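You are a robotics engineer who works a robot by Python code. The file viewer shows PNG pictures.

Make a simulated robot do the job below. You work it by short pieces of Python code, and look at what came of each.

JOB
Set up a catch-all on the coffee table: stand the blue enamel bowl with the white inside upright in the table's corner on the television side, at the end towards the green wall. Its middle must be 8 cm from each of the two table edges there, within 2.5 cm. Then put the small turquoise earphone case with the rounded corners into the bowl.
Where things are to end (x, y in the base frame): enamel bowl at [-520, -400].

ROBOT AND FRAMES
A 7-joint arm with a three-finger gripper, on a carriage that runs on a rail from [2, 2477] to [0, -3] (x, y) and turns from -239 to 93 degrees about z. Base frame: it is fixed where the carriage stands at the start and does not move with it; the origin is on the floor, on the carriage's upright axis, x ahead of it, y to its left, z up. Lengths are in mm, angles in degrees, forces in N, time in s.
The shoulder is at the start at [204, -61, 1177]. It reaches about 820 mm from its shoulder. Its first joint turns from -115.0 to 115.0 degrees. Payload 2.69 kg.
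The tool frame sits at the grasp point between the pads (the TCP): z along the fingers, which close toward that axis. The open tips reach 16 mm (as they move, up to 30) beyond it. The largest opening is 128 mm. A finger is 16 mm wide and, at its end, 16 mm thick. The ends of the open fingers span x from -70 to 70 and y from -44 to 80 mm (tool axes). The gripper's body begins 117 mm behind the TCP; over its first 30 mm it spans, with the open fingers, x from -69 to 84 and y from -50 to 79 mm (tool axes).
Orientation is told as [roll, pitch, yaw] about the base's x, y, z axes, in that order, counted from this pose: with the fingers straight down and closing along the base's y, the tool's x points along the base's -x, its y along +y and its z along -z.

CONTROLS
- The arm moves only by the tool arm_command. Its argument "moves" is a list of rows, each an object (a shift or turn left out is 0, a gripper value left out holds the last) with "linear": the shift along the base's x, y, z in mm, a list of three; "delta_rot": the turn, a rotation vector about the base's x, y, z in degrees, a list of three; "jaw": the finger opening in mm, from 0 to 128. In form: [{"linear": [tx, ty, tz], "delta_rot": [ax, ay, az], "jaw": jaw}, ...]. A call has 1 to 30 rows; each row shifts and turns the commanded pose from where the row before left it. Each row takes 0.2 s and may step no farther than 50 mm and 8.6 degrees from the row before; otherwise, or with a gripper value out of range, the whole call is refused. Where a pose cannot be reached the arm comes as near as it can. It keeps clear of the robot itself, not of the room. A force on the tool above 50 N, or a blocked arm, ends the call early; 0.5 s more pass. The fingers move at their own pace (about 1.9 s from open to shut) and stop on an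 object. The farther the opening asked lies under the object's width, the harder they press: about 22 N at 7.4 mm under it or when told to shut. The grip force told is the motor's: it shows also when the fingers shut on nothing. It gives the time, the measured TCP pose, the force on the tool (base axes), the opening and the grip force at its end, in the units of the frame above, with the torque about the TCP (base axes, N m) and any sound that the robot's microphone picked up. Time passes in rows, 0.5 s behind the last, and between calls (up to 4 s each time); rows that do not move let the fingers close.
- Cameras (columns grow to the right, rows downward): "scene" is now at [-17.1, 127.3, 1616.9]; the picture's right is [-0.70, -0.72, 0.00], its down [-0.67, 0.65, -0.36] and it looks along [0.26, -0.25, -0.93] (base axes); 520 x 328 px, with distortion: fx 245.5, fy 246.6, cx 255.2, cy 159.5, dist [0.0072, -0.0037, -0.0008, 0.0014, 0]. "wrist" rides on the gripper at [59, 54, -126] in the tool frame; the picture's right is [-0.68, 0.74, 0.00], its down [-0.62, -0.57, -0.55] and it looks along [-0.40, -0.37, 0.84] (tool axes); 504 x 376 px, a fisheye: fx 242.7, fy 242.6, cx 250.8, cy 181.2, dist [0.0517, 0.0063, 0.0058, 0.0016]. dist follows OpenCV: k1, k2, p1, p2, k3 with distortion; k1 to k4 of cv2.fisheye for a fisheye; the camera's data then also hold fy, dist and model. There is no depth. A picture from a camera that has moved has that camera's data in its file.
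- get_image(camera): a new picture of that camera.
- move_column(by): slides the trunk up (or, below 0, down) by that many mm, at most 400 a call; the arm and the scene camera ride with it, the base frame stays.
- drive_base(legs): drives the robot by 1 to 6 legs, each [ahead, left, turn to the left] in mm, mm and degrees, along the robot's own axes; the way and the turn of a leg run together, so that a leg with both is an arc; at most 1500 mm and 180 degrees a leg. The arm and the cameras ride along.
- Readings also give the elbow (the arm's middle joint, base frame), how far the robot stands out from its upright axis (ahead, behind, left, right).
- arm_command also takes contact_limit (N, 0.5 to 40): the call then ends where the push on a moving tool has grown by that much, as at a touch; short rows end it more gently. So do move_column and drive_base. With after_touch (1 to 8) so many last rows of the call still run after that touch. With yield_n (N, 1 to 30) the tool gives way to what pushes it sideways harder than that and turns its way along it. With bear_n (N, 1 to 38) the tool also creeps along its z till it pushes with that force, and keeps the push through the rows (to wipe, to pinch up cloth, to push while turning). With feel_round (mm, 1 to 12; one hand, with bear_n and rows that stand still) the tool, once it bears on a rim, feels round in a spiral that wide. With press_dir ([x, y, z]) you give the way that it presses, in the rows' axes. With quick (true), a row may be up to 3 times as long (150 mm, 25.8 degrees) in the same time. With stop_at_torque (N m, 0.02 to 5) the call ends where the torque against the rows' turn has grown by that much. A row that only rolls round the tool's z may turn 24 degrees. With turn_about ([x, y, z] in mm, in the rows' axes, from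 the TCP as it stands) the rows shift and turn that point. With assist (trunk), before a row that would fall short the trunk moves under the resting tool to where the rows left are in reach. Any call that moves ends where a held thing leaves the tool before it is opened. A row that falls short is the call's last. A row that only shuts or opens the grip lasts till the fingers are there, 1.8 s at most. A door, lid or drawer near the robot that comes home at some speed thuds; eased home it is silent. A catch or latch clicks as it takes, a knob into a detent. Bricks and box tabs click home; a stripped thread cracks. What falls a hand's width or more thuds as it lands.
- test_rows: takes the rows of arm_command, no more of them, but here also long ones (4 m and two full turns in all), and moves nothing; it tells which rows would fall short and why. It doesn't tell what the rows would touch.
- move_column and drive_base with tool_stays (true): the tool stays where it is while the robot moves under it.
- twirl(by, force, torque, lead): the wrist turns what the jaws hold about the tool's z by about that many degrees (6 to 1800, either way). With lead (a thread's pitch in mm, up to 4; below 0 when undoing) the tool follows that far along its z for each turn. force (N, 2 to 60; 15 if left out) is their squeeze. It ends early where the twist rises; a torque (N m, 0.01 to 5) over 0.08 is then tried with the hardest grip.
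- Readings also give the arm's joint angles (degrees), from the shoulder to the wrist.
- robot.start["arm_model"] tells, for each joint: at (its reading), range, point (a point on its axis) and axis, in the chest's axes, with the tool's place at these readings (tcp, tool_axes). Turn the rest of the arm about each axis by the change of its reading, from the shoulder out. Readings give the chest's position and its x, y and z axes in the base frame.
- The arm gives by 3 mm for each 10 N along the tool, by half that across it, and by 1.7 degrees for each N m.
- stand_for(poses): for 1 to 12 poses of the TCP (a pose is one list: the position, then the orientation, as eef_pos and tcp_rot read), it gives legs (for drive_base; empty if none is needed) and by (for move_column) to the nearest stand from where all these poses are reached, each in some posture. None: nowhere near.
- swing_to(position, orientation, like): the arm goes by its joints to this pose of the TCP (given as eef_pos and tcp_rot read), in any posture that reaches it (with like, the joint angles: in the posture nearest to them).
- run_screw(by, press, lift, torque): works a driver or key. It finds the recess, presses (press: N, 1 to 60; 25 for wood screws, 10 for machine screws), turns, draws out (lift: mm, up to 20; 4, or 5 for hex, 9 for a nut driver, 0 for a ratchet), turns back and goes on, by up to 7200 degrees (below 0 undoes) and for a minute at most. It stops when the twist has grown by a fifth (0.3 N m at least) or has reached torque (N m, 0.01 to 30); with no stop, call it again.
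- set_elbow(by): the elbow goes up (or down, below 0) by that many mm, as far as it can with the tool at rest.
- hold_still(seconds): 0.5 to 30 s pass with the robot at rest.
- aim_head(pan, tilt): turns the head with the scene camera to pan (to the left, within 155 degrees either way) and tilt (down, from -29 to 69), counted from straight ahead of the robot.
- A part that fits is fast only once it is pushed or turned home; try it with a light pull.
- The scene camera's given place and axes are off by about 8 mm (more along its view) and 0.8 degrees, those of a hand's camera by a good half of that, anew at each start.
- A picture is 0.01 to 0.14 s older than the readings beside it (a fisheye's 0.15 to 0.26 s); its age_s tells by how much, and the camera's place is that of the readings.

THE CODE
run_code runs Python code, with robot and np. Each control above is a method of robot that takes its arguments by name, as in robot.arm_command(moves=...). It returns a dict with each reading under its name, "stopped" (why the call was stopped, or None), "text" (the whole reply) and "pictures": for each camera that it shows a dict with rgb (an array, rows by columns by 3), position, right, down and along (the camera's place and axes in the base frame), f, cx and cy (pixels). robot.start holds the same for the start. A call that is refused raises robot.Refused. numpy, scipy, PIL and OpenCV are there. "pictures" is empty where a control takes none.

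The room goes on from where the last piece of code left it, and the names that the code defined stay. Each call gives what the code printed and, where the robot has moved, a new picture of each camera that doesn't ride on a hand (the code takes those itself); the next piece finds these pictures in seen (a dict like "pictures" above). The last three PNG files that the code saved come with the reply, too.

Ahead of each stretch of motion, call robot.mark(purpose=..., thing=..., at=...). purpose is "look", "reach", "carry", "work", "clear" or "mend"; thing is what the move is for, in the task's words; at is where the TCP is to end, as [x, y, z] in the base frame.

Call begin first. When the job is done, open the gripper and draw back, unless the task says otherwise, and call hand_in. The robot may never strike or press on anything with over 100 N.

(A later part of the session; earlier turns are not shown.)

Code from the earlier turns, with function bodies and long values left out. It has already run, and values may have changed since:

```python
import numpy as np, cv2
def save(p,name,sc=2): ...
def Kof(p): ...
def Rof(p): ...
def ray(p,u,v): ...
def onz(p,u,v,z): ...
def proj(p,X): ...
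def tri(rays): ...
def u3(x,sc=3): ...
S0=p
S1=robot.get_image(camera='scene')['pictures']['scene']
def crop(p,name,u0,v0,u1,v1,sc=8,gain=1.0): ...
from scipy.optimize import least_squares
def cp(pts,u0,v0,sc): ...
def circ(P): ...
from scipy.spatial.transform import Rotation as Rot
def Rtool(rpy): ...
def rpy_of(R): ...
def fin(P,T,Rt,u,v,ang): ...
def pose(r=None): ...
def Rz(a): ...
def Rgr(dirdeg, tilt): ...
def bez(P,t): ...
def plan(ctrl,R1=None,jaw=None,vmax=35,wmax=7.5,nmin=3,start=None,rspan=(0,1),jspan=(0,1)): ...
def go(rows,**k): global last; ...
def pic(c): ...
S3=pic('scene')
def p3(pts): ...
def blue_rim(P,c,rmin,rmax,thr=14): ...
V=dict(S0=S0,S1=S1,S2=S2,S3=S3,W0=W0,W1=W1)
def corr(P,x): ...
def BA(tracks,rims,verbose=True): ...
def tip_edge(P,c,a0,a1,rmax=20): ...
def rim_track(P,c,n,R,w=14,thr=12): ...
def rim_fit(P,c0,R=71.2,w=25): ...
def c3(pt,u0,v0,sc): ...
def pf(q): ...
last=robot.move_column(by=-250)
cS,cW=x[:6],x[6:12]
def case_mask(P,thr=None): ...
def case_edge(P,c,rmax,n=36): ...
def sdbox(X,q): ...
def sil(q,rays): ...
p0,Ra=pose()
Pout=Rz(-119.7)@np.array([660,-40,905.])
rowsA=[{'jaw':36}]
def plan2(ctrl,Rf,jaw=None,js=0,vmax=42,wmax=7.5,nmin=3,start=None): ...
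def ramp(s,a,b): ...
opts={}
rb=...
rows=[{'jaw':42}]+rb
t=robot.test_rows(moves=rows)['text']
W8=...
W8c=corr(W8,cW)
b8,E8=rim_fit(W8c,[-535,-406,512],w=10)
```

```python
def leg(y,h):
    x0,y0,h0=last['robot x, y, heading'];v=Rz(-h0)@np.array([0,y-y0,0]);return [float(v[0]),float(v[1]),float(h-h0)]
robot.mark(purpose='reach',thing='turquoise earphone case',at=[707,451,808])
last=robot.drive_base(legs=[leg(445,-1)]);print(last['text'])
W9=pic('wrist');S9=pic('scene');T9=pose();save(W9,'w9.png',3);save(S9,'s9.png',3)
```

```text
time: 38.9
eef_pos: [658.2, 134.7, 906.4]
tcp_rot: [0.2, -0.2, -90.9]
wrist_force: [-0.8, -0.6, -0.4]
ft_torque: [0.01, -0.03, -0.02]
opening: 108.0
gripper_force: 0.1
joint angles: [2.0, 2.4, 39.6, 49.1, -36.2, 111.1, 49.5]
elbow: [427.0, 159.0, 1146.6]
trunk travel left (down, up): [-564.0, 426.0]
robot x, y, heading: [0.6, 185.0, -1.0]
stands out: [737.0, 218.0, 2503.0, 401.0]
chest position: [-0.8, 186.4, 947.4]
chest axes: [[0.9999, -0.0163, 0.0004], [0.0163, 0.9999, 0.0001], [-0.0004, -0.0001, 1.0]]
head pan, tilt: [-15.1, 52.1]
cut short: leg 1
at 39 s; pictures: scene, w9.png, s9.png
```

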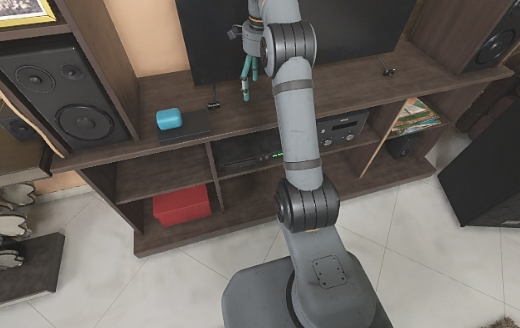

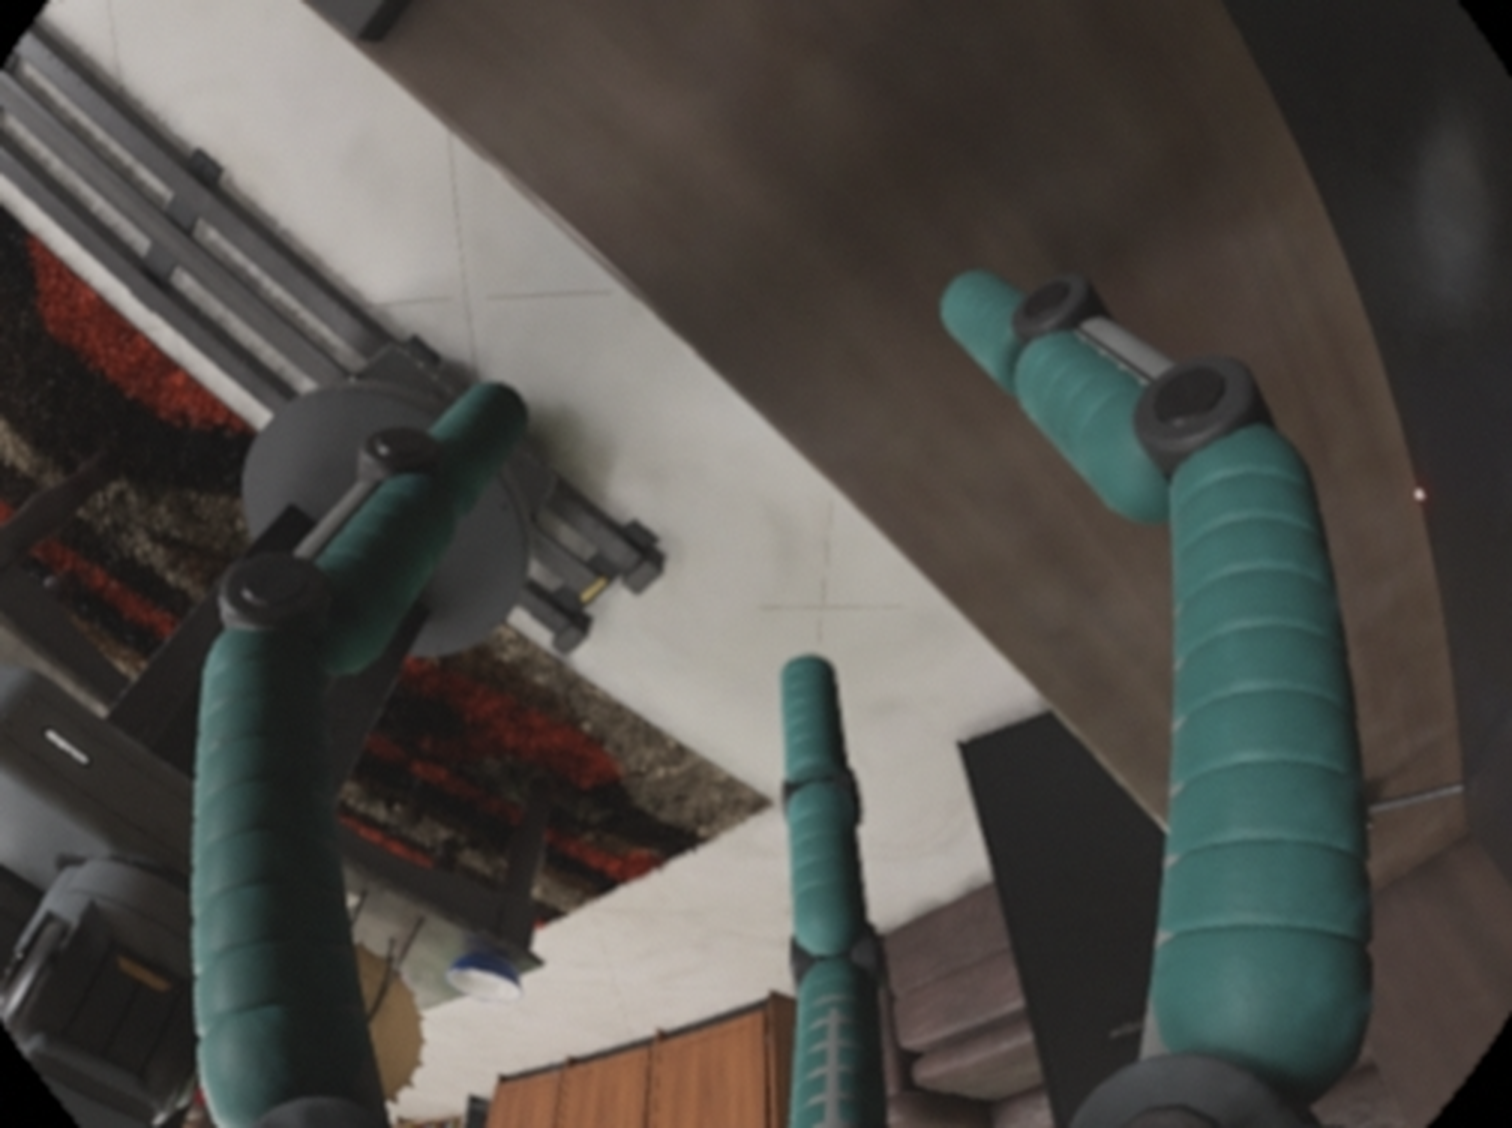

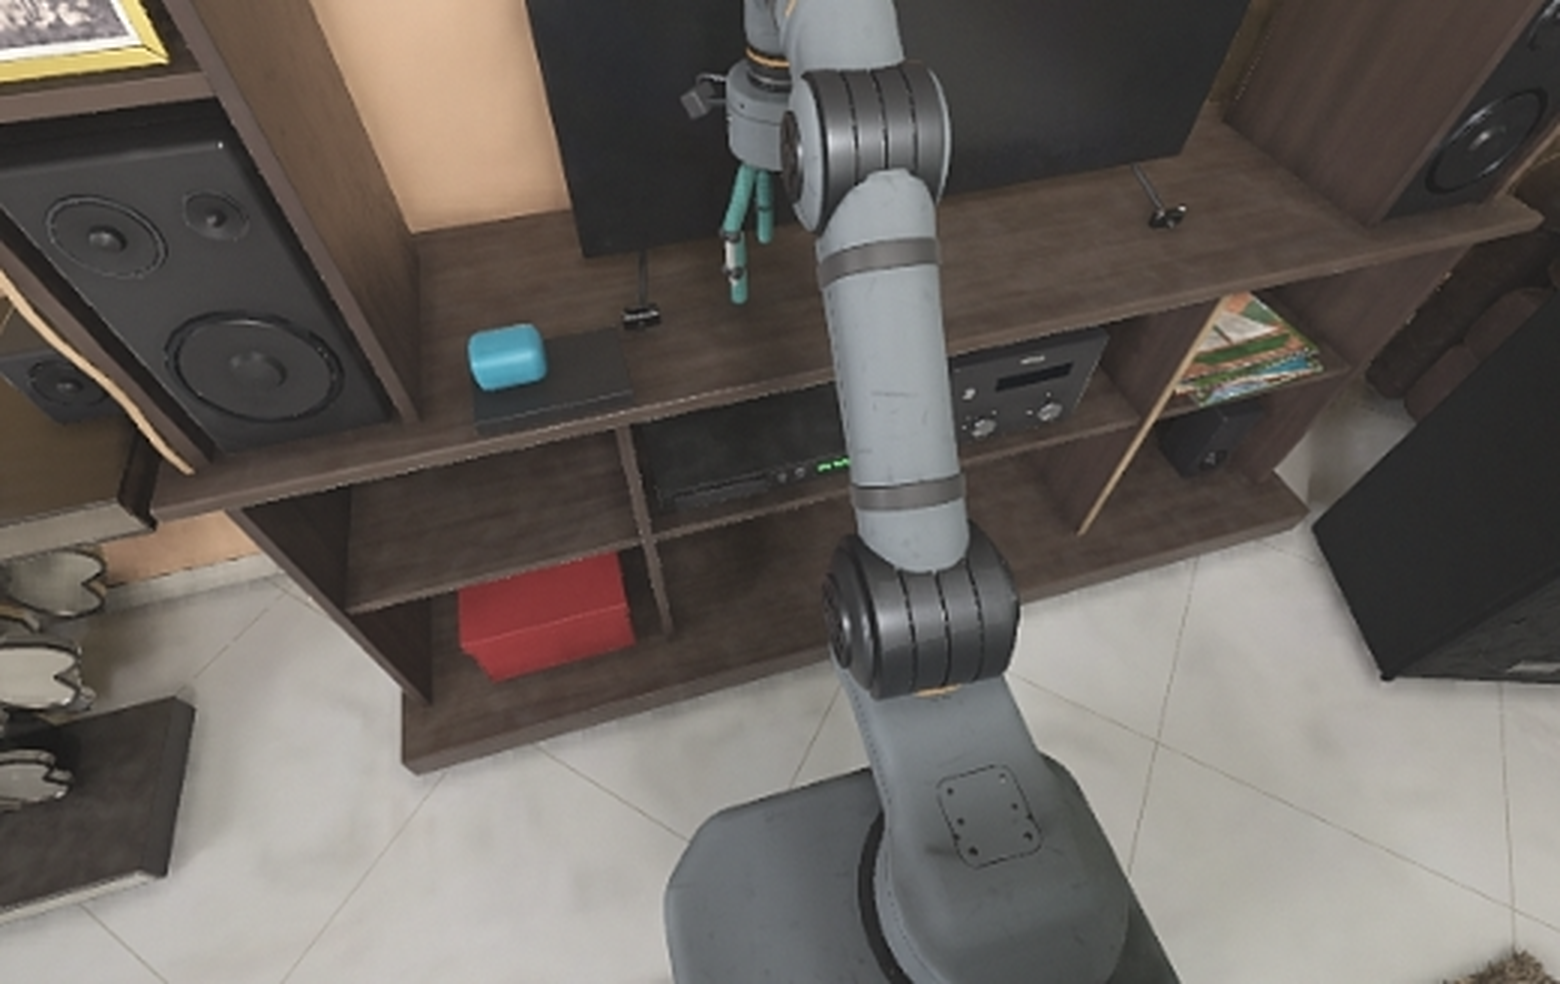

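```python
def leg(y,h):
    x0,y0,h0=last['robot x, y, heading'];th=h-h0
    v=Rz(-h0-th/2)@np.array([0,y-y0,0])/np.sinc(th/360);return [float(v[0]),float(v[1]),float(th)]
robot.mark(purpose='reach',thing='turquoise earphone case',at=[707,451,808])
last=robot.drive_base(legs=[leg(455,-1)]);print(last['text'])
W10=pic('wrist');S10=pic('scene');T10=pose();save(W10,'w10.png',3);save(S10,'s10.png',3)
crop(W9,'cw9.png',135,300,190,345,18,1.3)
```

```text
time: 41.1
eef_pos: [657.7, 403.5, 904.9]
tcp_rot: [0.1, 0.0, -91.1]
wrist_force: [0.3, 0.2, -0.5]
ft_torque: [0.0, -0.05, -0.01]
opening: 108.0
gripper_force: 0.1
joint angles: [2.0, 2.4, 39.6, 49.1, -36.2, 111.1, 49.5]
elbow: [424.7, 425.2, 1144.6]
trunk travel left (down, up): [-564.0, 426.0]
robot x, y, heading: [1.7, 455.4, -0.9]
stands out: [737.0, 219.0, 2233.0, 671.0]
chest position: [0.8, 457.6, 947.1]
chest axes: [[0.9998, -0.0195, 0.0001], [0.0195, 0.9998, -0.0002], [-0.0001, 0.0002, 1.0]]
head pan, tilt: [-15.1, 52.1]
at 41 s; pictures: scene, w10.png, s10.png, cw9.png
```

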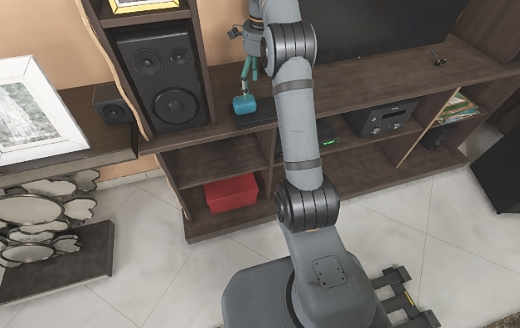

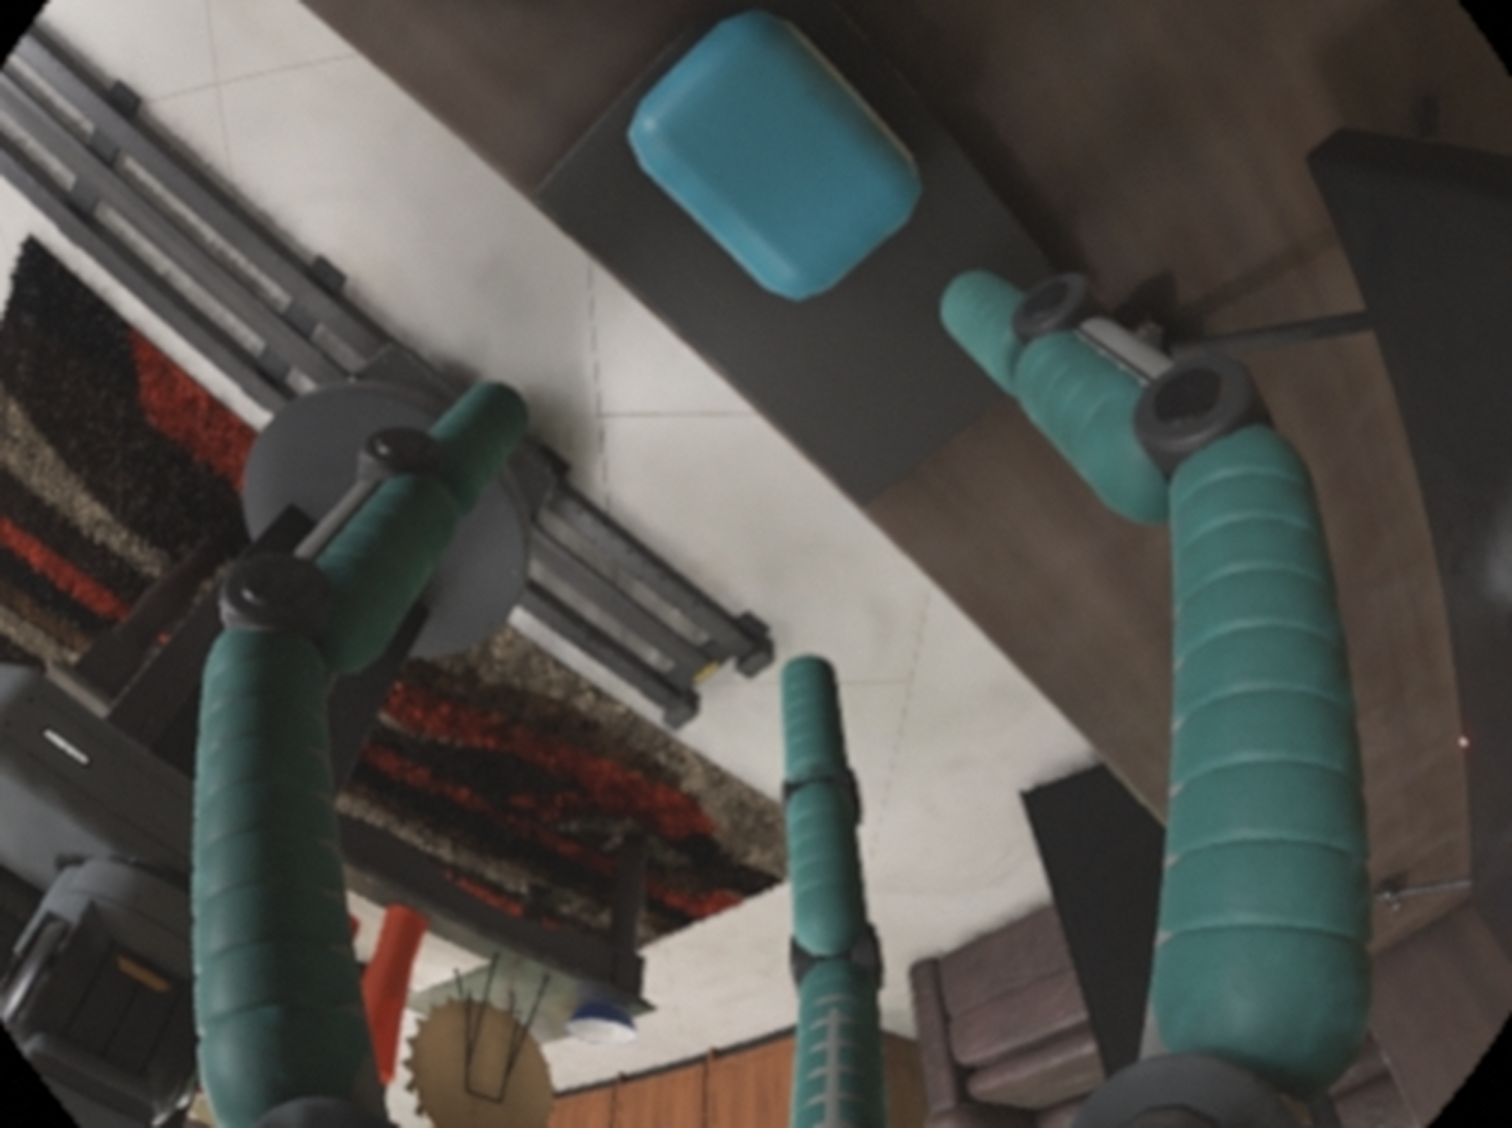

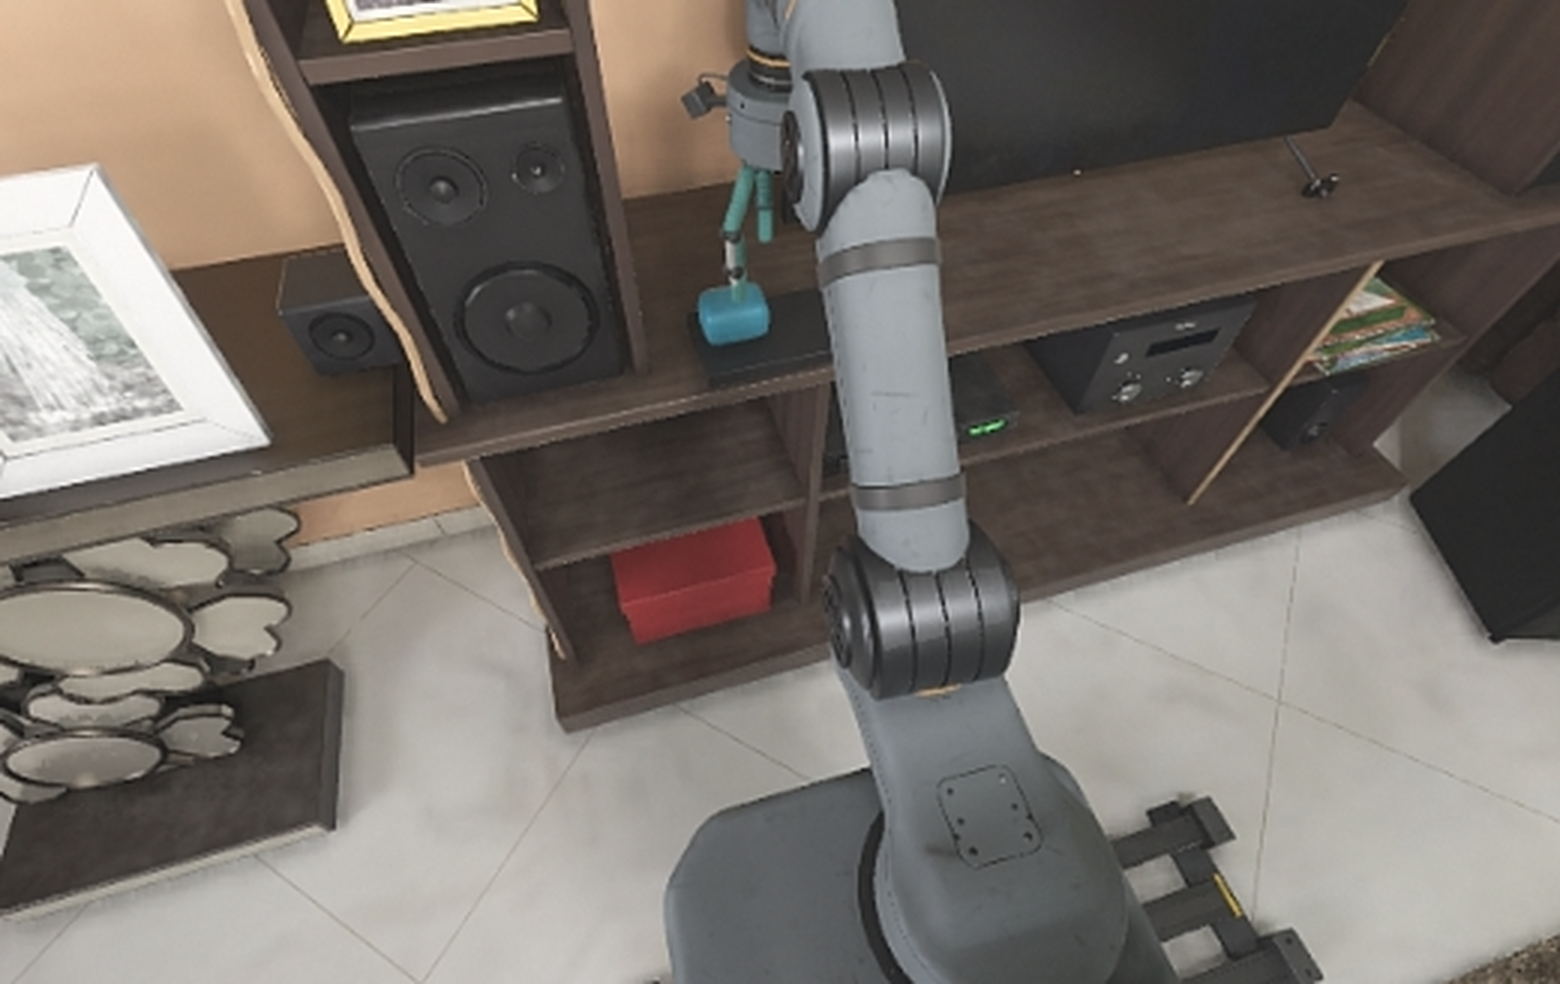

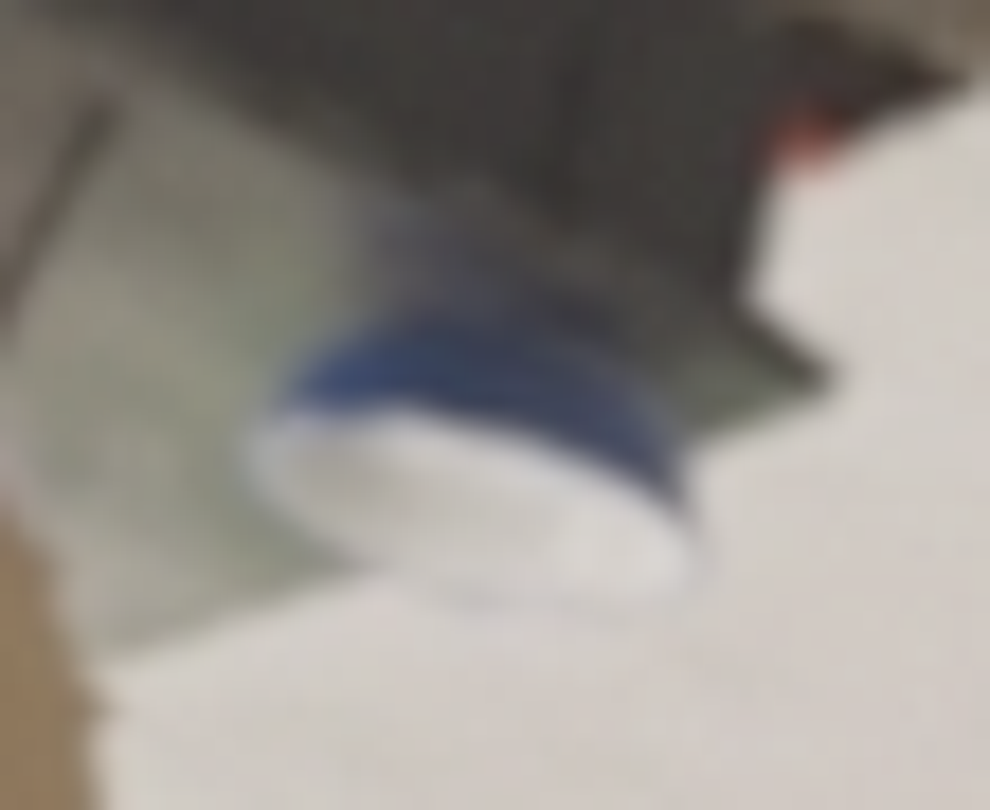

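```python
def col_edge(P,c,rmin,rmax,n=48):
    a=P['rgb'].astype(np.float32);g=a[...,2]-a[...,0];out=[];rs=np.arange(rmin,rmax,.1)
    g2=a[...,1]*.6+a[...,2]*.4
    for th in np.radians(np.linspace(0,360,n,endpoint=False)):
        x=(c[0]+rs*np.cos(th)).astype(np.float32);y=(c[1]+rs*np.sin(th)).astype(np.float32)
        v=cv2.remap(g2,x[None],y[None],cv2.INTER_CUBIC,borderMode=cv2.BORDER_REPLICATE)[0]
        d=np.convolve(np.gradient(v),np.ones(11)/11,'same');i=d.argmin();out.append((x[i],y[i]))
    return out
V.update(S9=S9,S10=S10,W10=W10)
CE={'S0':col_edge(S0,(u3(142),u3(490)),8,20,24),'S1':col_edge(S1,(u3(1008),u3(570)),6,15,24),'S3':col_edge(S3,(u3(429),u3(512)),6,15,24),
    'S9':col_edge(S9,(u3(507),u3(356)),7,17,24),'S10':[e for e in col_edge(S10,(u3(733),u3(315)),7,16,24) if not (e[1]<100 and 241<e[0]<251)],'W10':col_edge(W10,(u3(775),u3(155)),32,56)}
rays=[ray(corr(V[k],cS if k[0]=='S' else cW),*e) for k,E in CE.items() for e in E]
wt=np.array([1 if k[0]=='S' else 2.5 for k,E in CE.items() for e in E])
so=least_squares(lambda q:sil(q,rays)*wt,[715,451,785,60,74,42,0,12],loss='soft_l1');Q=so.x;print(Q,(so.fun/wt).std())
i=0
for k,E in CE.items(): e=(so.fun/wt)[i:i+len(E)];i+=len(E);print(k,e.mean().round(2),e.std().round(2))
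W10c=corr(W10,cW);S10c=corr(S10,cS);S9c=corr(S9,cS)
print(np.array([onz(W10c,*e,Q[2]+10)[:2]-Q[:2] for e in CE['W10']]).T)
print('tower',onz(S10c,u3(648),u3(372),745),onz(S9c,u3(417),u3(420),745))
o,d=ray(S10c,u3(588),u3(5));print(o+d*(688-o[0])/d[0])
Tp,Rp=T10
print('fingers seen by scene',[fin(S9c,*T9,u3(a),u3(b),g) for a,b,g in [(739,303,-30)]], (proj(S9c,[T9[0]+T9[1]@np.array([62*np.cos(a),62*np.sin(a),zz]) for a in np.radians([90,-30]) for zz in (14,22)])+.5)*3-.5)
crop(W10,'cw10.png',195,0,325,115,8,1.3);crop(S9,'cs9.png',220,15,270,110,11,1.2)
```

```text
[706.2 448.  794.2  61.7  81.   49.7   0.2  17. ] 1.474476052669734
S0 -0.25 1.75
S1 -0.34 1.5
S3 -0.55 2.24
S9 -0.23 1.57
S10 -0.23 1.31
W10 0.07 0.43
[[ 30.6  28.3  25.   19.4  13.5   7.4   1.8  -3.7  -9.4 -15.5 -21.  -26.3
  -29.2 -30.6 -30.7 -30.7 -30.9 -30.9 -30.7 -30.7 -30.8 -30.9 -30.9 -30.7
  -29.1 -26.6 -21.5 -16.1 -10.5  -5.1  -0.    5.   10.3  15.8  20.9  25.5
   28.5  30.5  30.5  30.5  30.6  30.6  30.6  30.8  30.6  30.9  30.8  30.7]
 [-25.6 -31.2 -36.5 -38.9 -40.3 -39.8 -40.  -40.1 -40.2 -40.1 -38.  -35.2
  -29.6 -23.4 -17.3 -12.2  -7.6  -3.3   0.9   5.    9.3  13.9  19.1  24.9
   30.7  36.4  39.2  41.   41.2  41.1  41.1  40.9  41.2  41.   39.1  36.3
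   31.7  26.6  20.8  15.8  11.4   7.2   3.2  -0.7  -4.8  -9.2 -13.9 -19.2]]
tower [688.7 560.5 745. ] [685.7 563.2 745. ]
[ 688.   557.7 1142.9]
fingers seen by scene [array([63.1, 32.3])] [[765.3 228.5]
 [765.3 234.8]
 [739.2 288.4]
 [739.4 294.6]]
at 41 s; pictures: cw10.png, cs9.png
```

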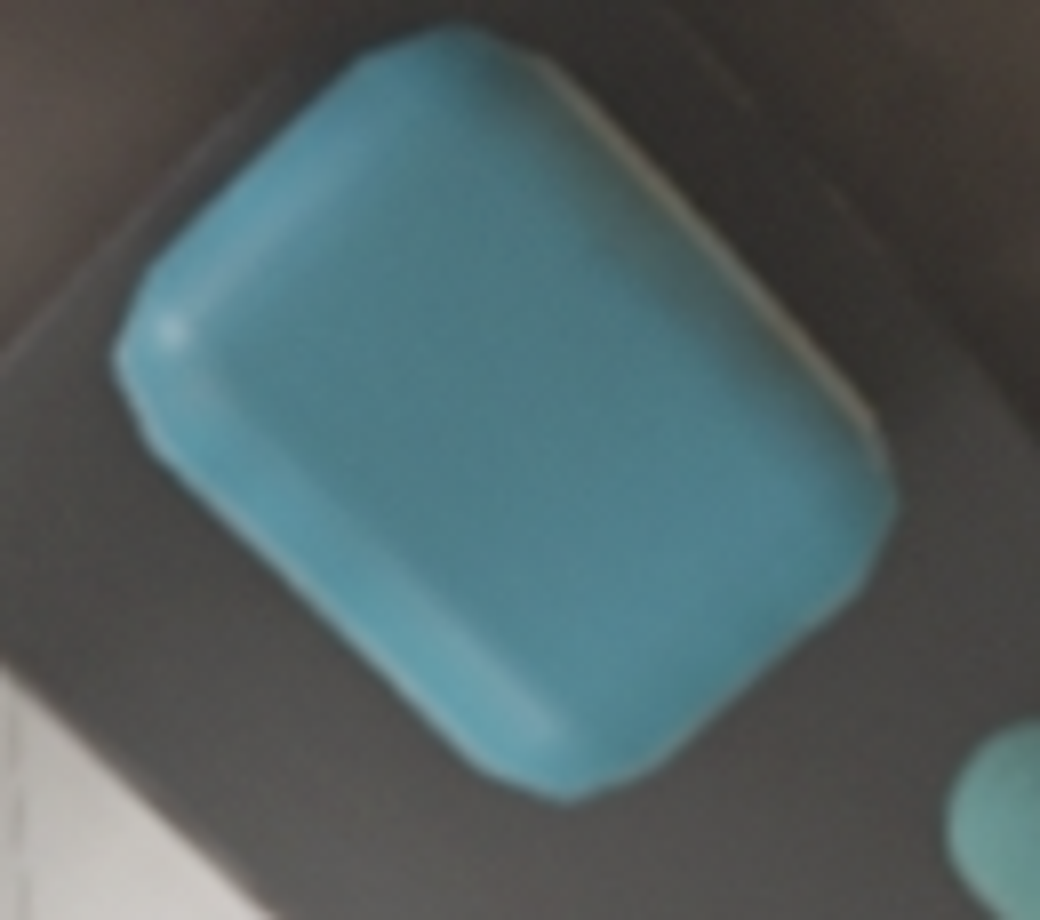

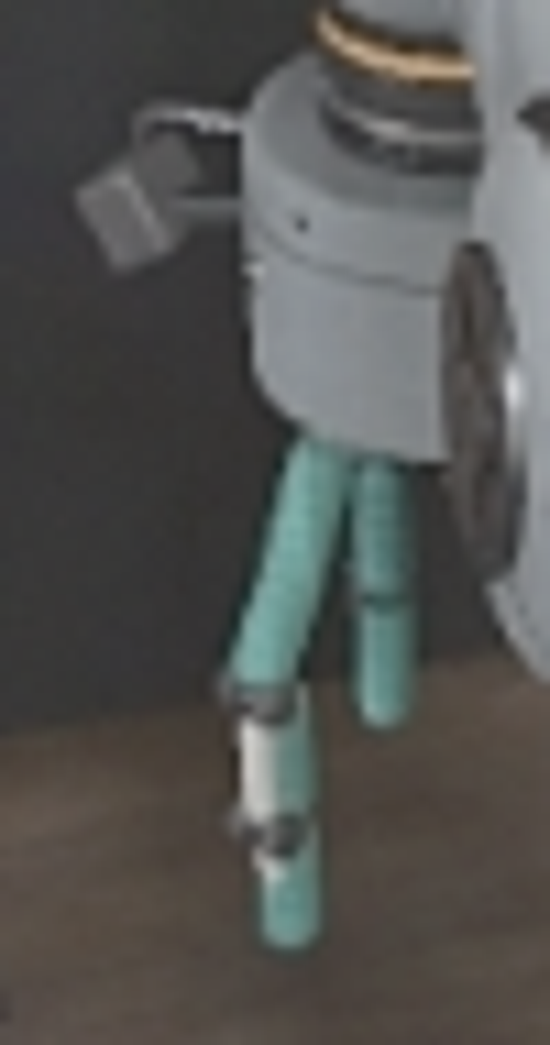

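```python
Gc=np.array([698.3,448,818.]);Rc=Rgr(180.2,0)
p0,Ra=pose()
rows=plan2([np.r_[Gc[:2],893],np.r_[Gc[:2],872],Gc],lambda q:Rgr(179+1.2*q,2.5*np.sin(np.pi*q)),vmax=18)
print(p0+np.cumsum([q['linear'] for q in rows],0))
lift=plan2([Gc+[0,0,45],np.array([640,400,895.])],lambda q:Rgr(180.2,0),vmax=22,start=(Gc,Rc))
print(robot.test_rows(moves=rows+lift)['text'])
```

```text
[[660.6 406.7 904. ]
 [669.2 416.1 900.8]
 [680.1 428.1 894.7]
 [689.6 438.4 884.7]
 [695.4 444.8 869.8]
 [697.7 447.3 852.8]
 [698.2 447.9 835.5]
 [698.3 448.  822.4]
 [698.3 448.  818. ]]
every row is in reach
at 41 s; pictures: scene
```

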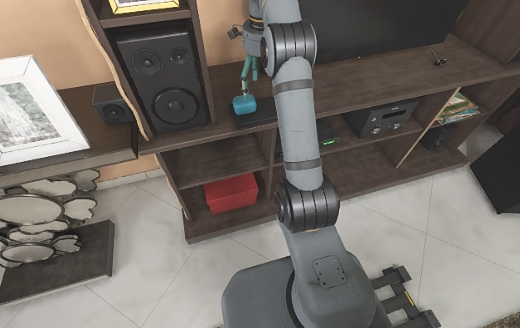

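```python
robot.mark(purpose='reach',thing='turquoise earphone case',at=list(Gc))
go(rows+[{'jaw':62}])
W11=pic('wrist');S11=pic('scene');T11=pose();save(W11,'w11.png',3);crop(S11,'cs11.png',195,30,285,135,9,1.3)
```

```text
time: 44.2
eef_pos: [699.0, 448.3, 818.7]
tcp_rot: [0.1, -0.2, -89.8]
wrist_force: [-0.5, 1.4, 0.3]
ft_torque: [0.02, -0.01, -0.02]
opening: 82.0
gripper_force: 21.9
joint angles: [-2.3, 2.3, 51.1, 47.6, -29.8, 97.3, 59.1]
elbow: [464.1, 452.6, 1100.7]
joints allow a turn about the tool's z of: [140.0, -230.0]
trunk travel left (down, up): [-564.0, 426.0]
robot x, y, heading: [1.7, 455.9, -0.9]
stands out: [776.0, 218.0, 2232.0, 672.0]
chest position: [0.8, 458.0, 947.1]
chest axes: [[0.9998, -0.0195, 0.0001], [0.0195, 0.9998, 0.0], [-0.0001, 0.0, 1.0]]
head pan, tilt: [-15.1, 52.1]
at 44 s; pictures: scene, w11.png, cs11.png
```

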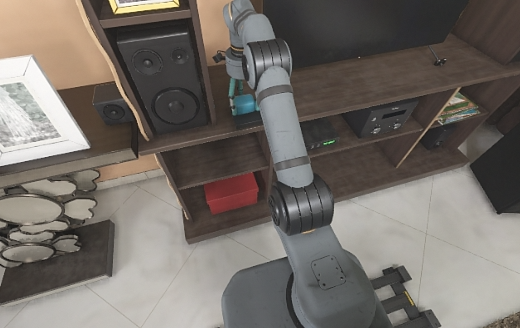

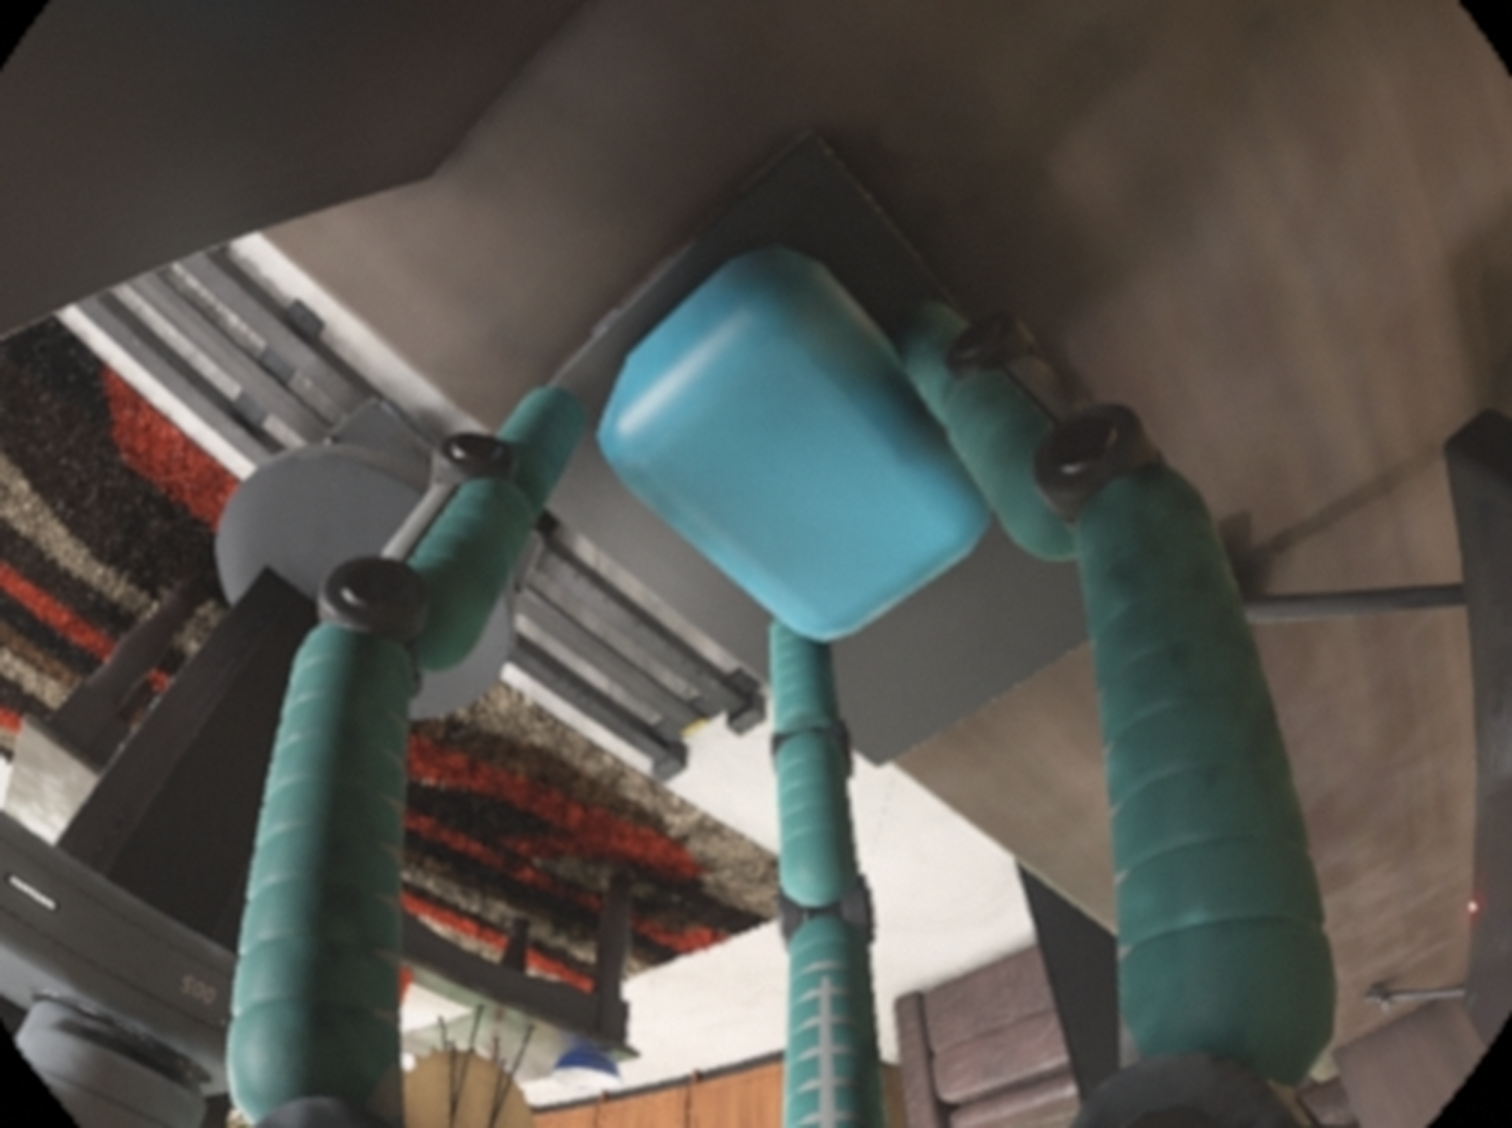

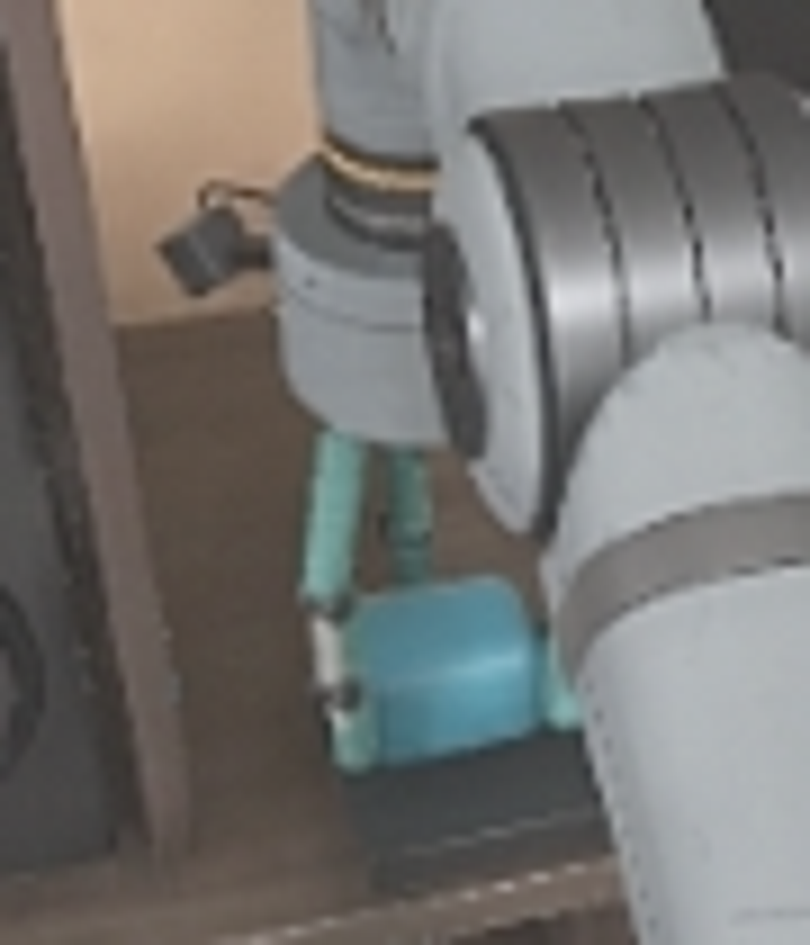

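```python
W11b=pic('wrist');print('diff',np.abs(W11b['rgb'].astype(int)-W11['rgb']).mean())
E11=p3([(597,437),(610,395),(630,352),(680,305),(735,260),(780,247),(822,263),(865,308),(992,518),(972,552),(920,587),(865,625),(825,641),(780,620),(700,553),(630,487)])
r11=[ray(corr(W11,cW),*e) for e in E11]
so=least_squares(lambda q:np.r_[sil(np.r_[q[:3],Q[3:6],q[3],Q[7]],r11)],np.r_[Q[:3],0]);print(so.x,so.fun.std())
robot.mark(purpose='carry',thing='turquoise earphone case',at=[-527,-406,515])
p0,Ra=pose()
lift=plan2([p0+[0,0,45],np.array([630,400,885.])],lambda q:Rgr(180.2,0),vmax=20)
go(lift)
W12=pic('wrist');S12=pic('scene');T12=pose();save(W12,'w12.png',3);crop(S12,'cs12.png',205,20,295,135,9,1.3)
```

```text
diff 14.18331539175954
[709.2 449.2 796.6  -0.1] 0.46913397308763516
time: 46.2
eef_pos: [630.1, 400.3, 885.6]
tcp_rot: [-0.3, 0.1, -89.8]
wrist_force: [1.1, 0.0, 0.0]
ft_torque: [-0.01, -0.01, 0.04]
opening: 75.6
gripper_force: 21.9
joint angles: [0.6, 5.4, 31.8, 68.5, -29.0, 95.8, 53.7]
elbow: [395.8, 428.6, 1174.7]
joints allow a turn about the tool's z of: [160.0, -230.0]
trunk travel left (down, up): [-564.0, 426.0]
robot x, y, heading: [1.7, 455.9, -0.9]
stands out: [708.0, 218.0, 2232.0, 672.0]
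chest position: [0.9, 458.0, 947.1]
chest axes: [[0.9998, -0.0195, -0.0001], [0.0195, 0.9998, 0.0], [0.0001, 0.0, 1.0]]
head pan, tilt: [-15.1, 52.1]
at 46 s; pictures: scene, w12.png, cs12.png
```

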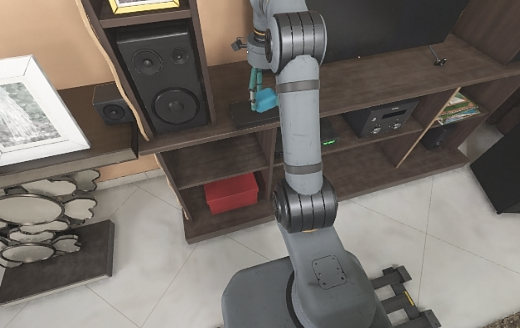

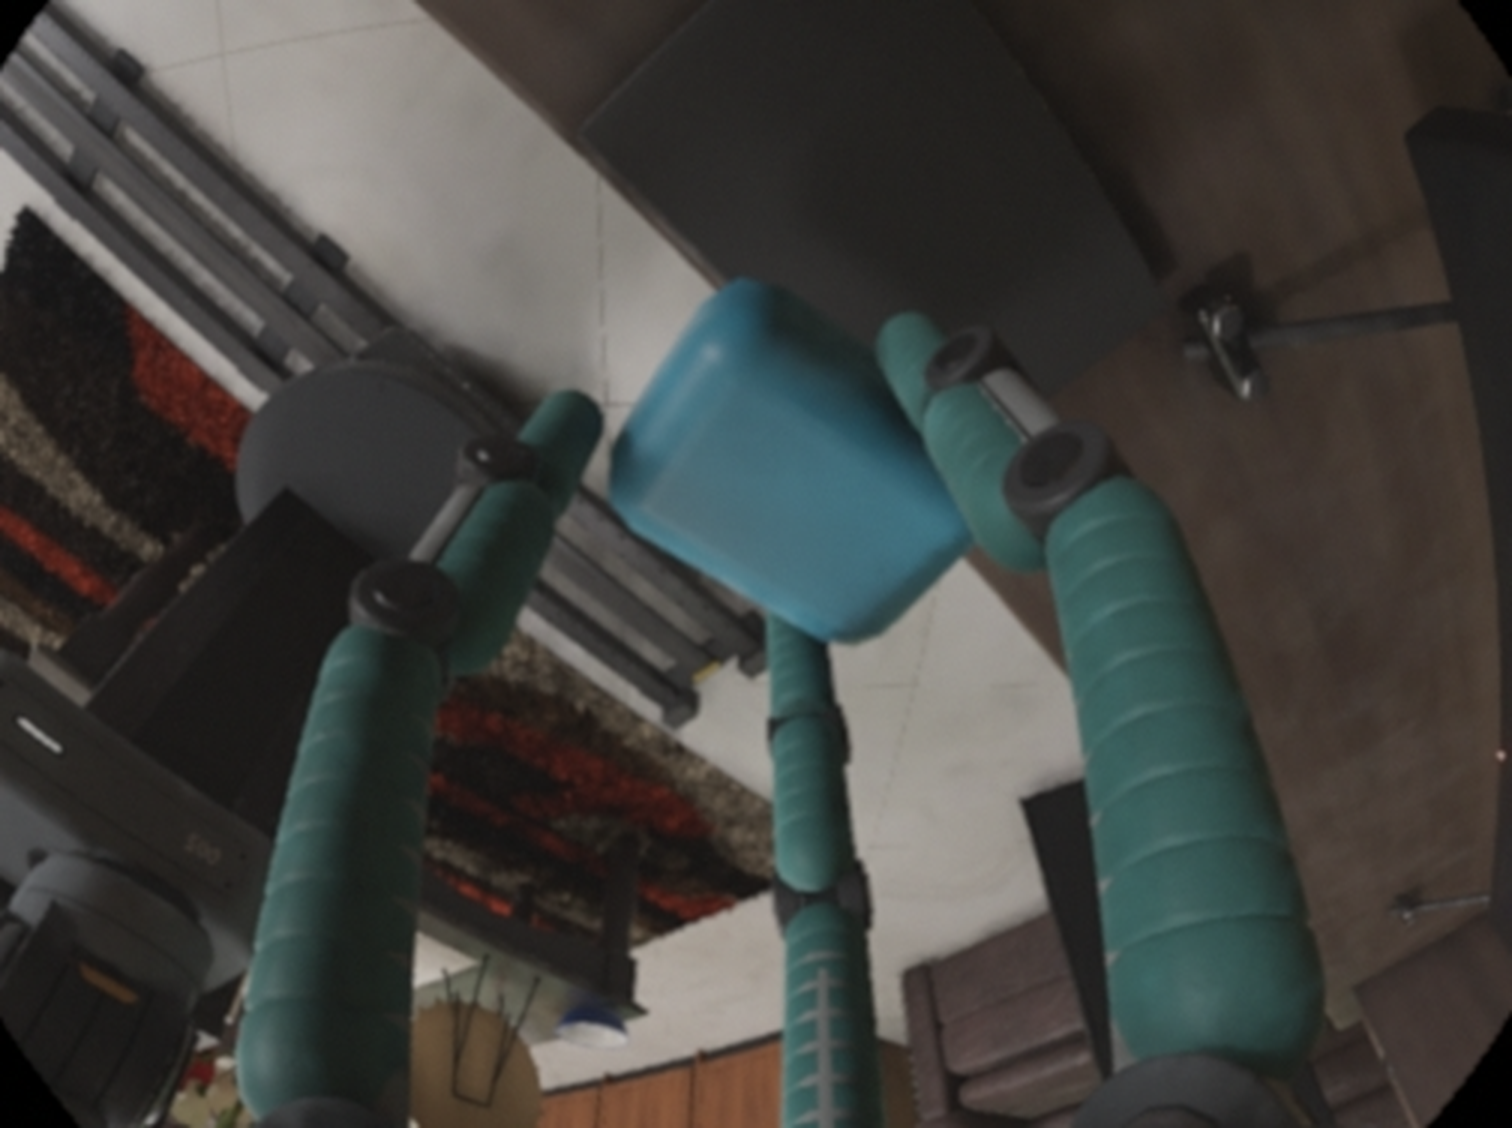

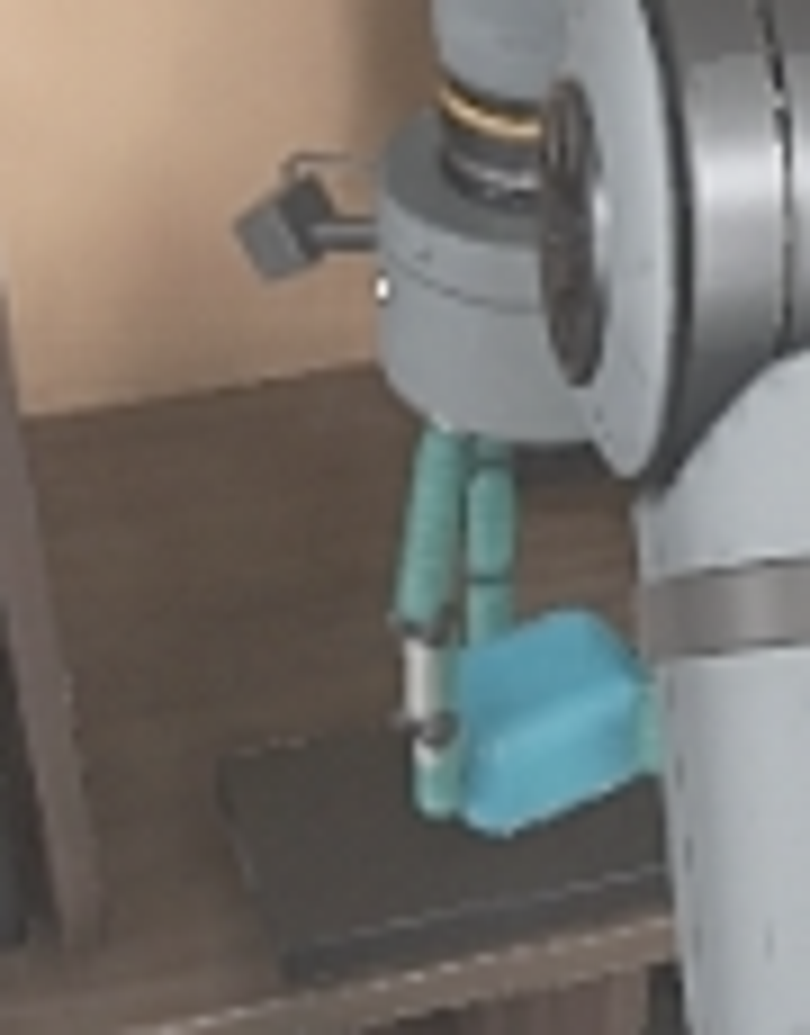

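```python
W12b=pic('wrist');save(W12b,'w12b.png',3);save(W11b,'w11b.png',3)
def sd6(X,c,R,h,r):
    d=abs((X-c)@R)-(h-r);return np.linalg.norm(np.maximum(d,0),axis=-1)+np.minimum(d.max(-1),0)-r
def sil6(q,rays,dims=None,r=None):
    dims=Q[3:6] if dims is None else dims; r=Q[7] if r is None else r
    O=np.array([o for o,d in rays]);D=np.array([d for o,d in rays]);t0=((q[:3]-O)*D).sum(1)
    X=O[:,None]+D[:,None]*(t0[:,None]+np.arange(-60,60,.5)[None])[...,None]
    return sd6(X,q[:3],Rot.from_rotvec(q[3:6],degrees=True).as_matrix(),dims/2,r).min(1)
E12=p3([(737,278),(780,285),(830,320),(875,352),(972,548),(930,590),(885,632),(840,645),(760,608),(700,573),(638,537),(610,497),(612,445),(670,358)])
r12=[ray(corr(W12,cW),*e) for e in E12]
s12=[ray(corr(S12,cS),*e) for e in cp([(480,642),(565,610),(600,615),(638,670),(640,772),(570,805),(500,836),(468,825)],205,20,9)]
so=least_squares(lambda q:np.r_[sil6(q,r12)*2,sil6(q,s12)],np.r_[T12[0]+[8,0,-22],-15,-10,0]);q12=so.x;print(q12[:3]-T12[0],q12[3:],so.fun)
Rq=Rot.from_rotvec(q12[3:],degrees=True).as_matrix()
for a in (90,-30,210):
    for zz in (0,10,22):
        X=T12[0]+T12[1]@np.array([45.8*np.cos(np.radians(a)),45.8*np.sin(np.radians(a)),zz])
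        print(a,zz,(X-q12[:3])@Rq,'gap round',round(sd6(X,q12[:3],Rq,Q[3:6]/2,Q[7])-8,1),'gap sharp',round(sd6(X,q12[:3],Rq,Q[3:6]/2,0)-8,1))
```

```text
[  3.8  -4.  -26.8] [-3.6 -6.6 13.6] [ 2.7  0.7 -0.5 -0.3 -0.8  0.2  0.9  0.2  0.3  0.6  1.1 -0.3 -0.7 -2.2
  0.6 -0.6  0.7 -2.1  0.2 -0.3  0.7  0.8]
90 0 [44.4 -7.6 21.5] gap round 8.4 gap sharp 5.5
90 10 [43.3 -6.9 11.6] gap round 4.7 gap sharp 4.4
90 22 [42.  -5.9 -0.3] gap round 3.1 gap sharp 3.1
-30 0 [-12.6  46.5  32.1] gap round 8.4 gap sharp 1.4
-30 10 [-13.7  47.3  22.2] gap round 2.8 gap sharp -1.2
-30 22 [-15.   48.2  10.3] gap round -0.1 gap sharp -0.3
210 0 [-31.3 -30.5  28.1] gap round 2.6 gap sharp -4.7
210 10 [-32.4 -29.7  18.2] gap round -2.9 gap sharp -6.5
210 22 [-33.7 -28.8   6.3] gap round -4.5 gap sharp -5.2
at 46 s; pictures: w12b.png, w11b.png
```

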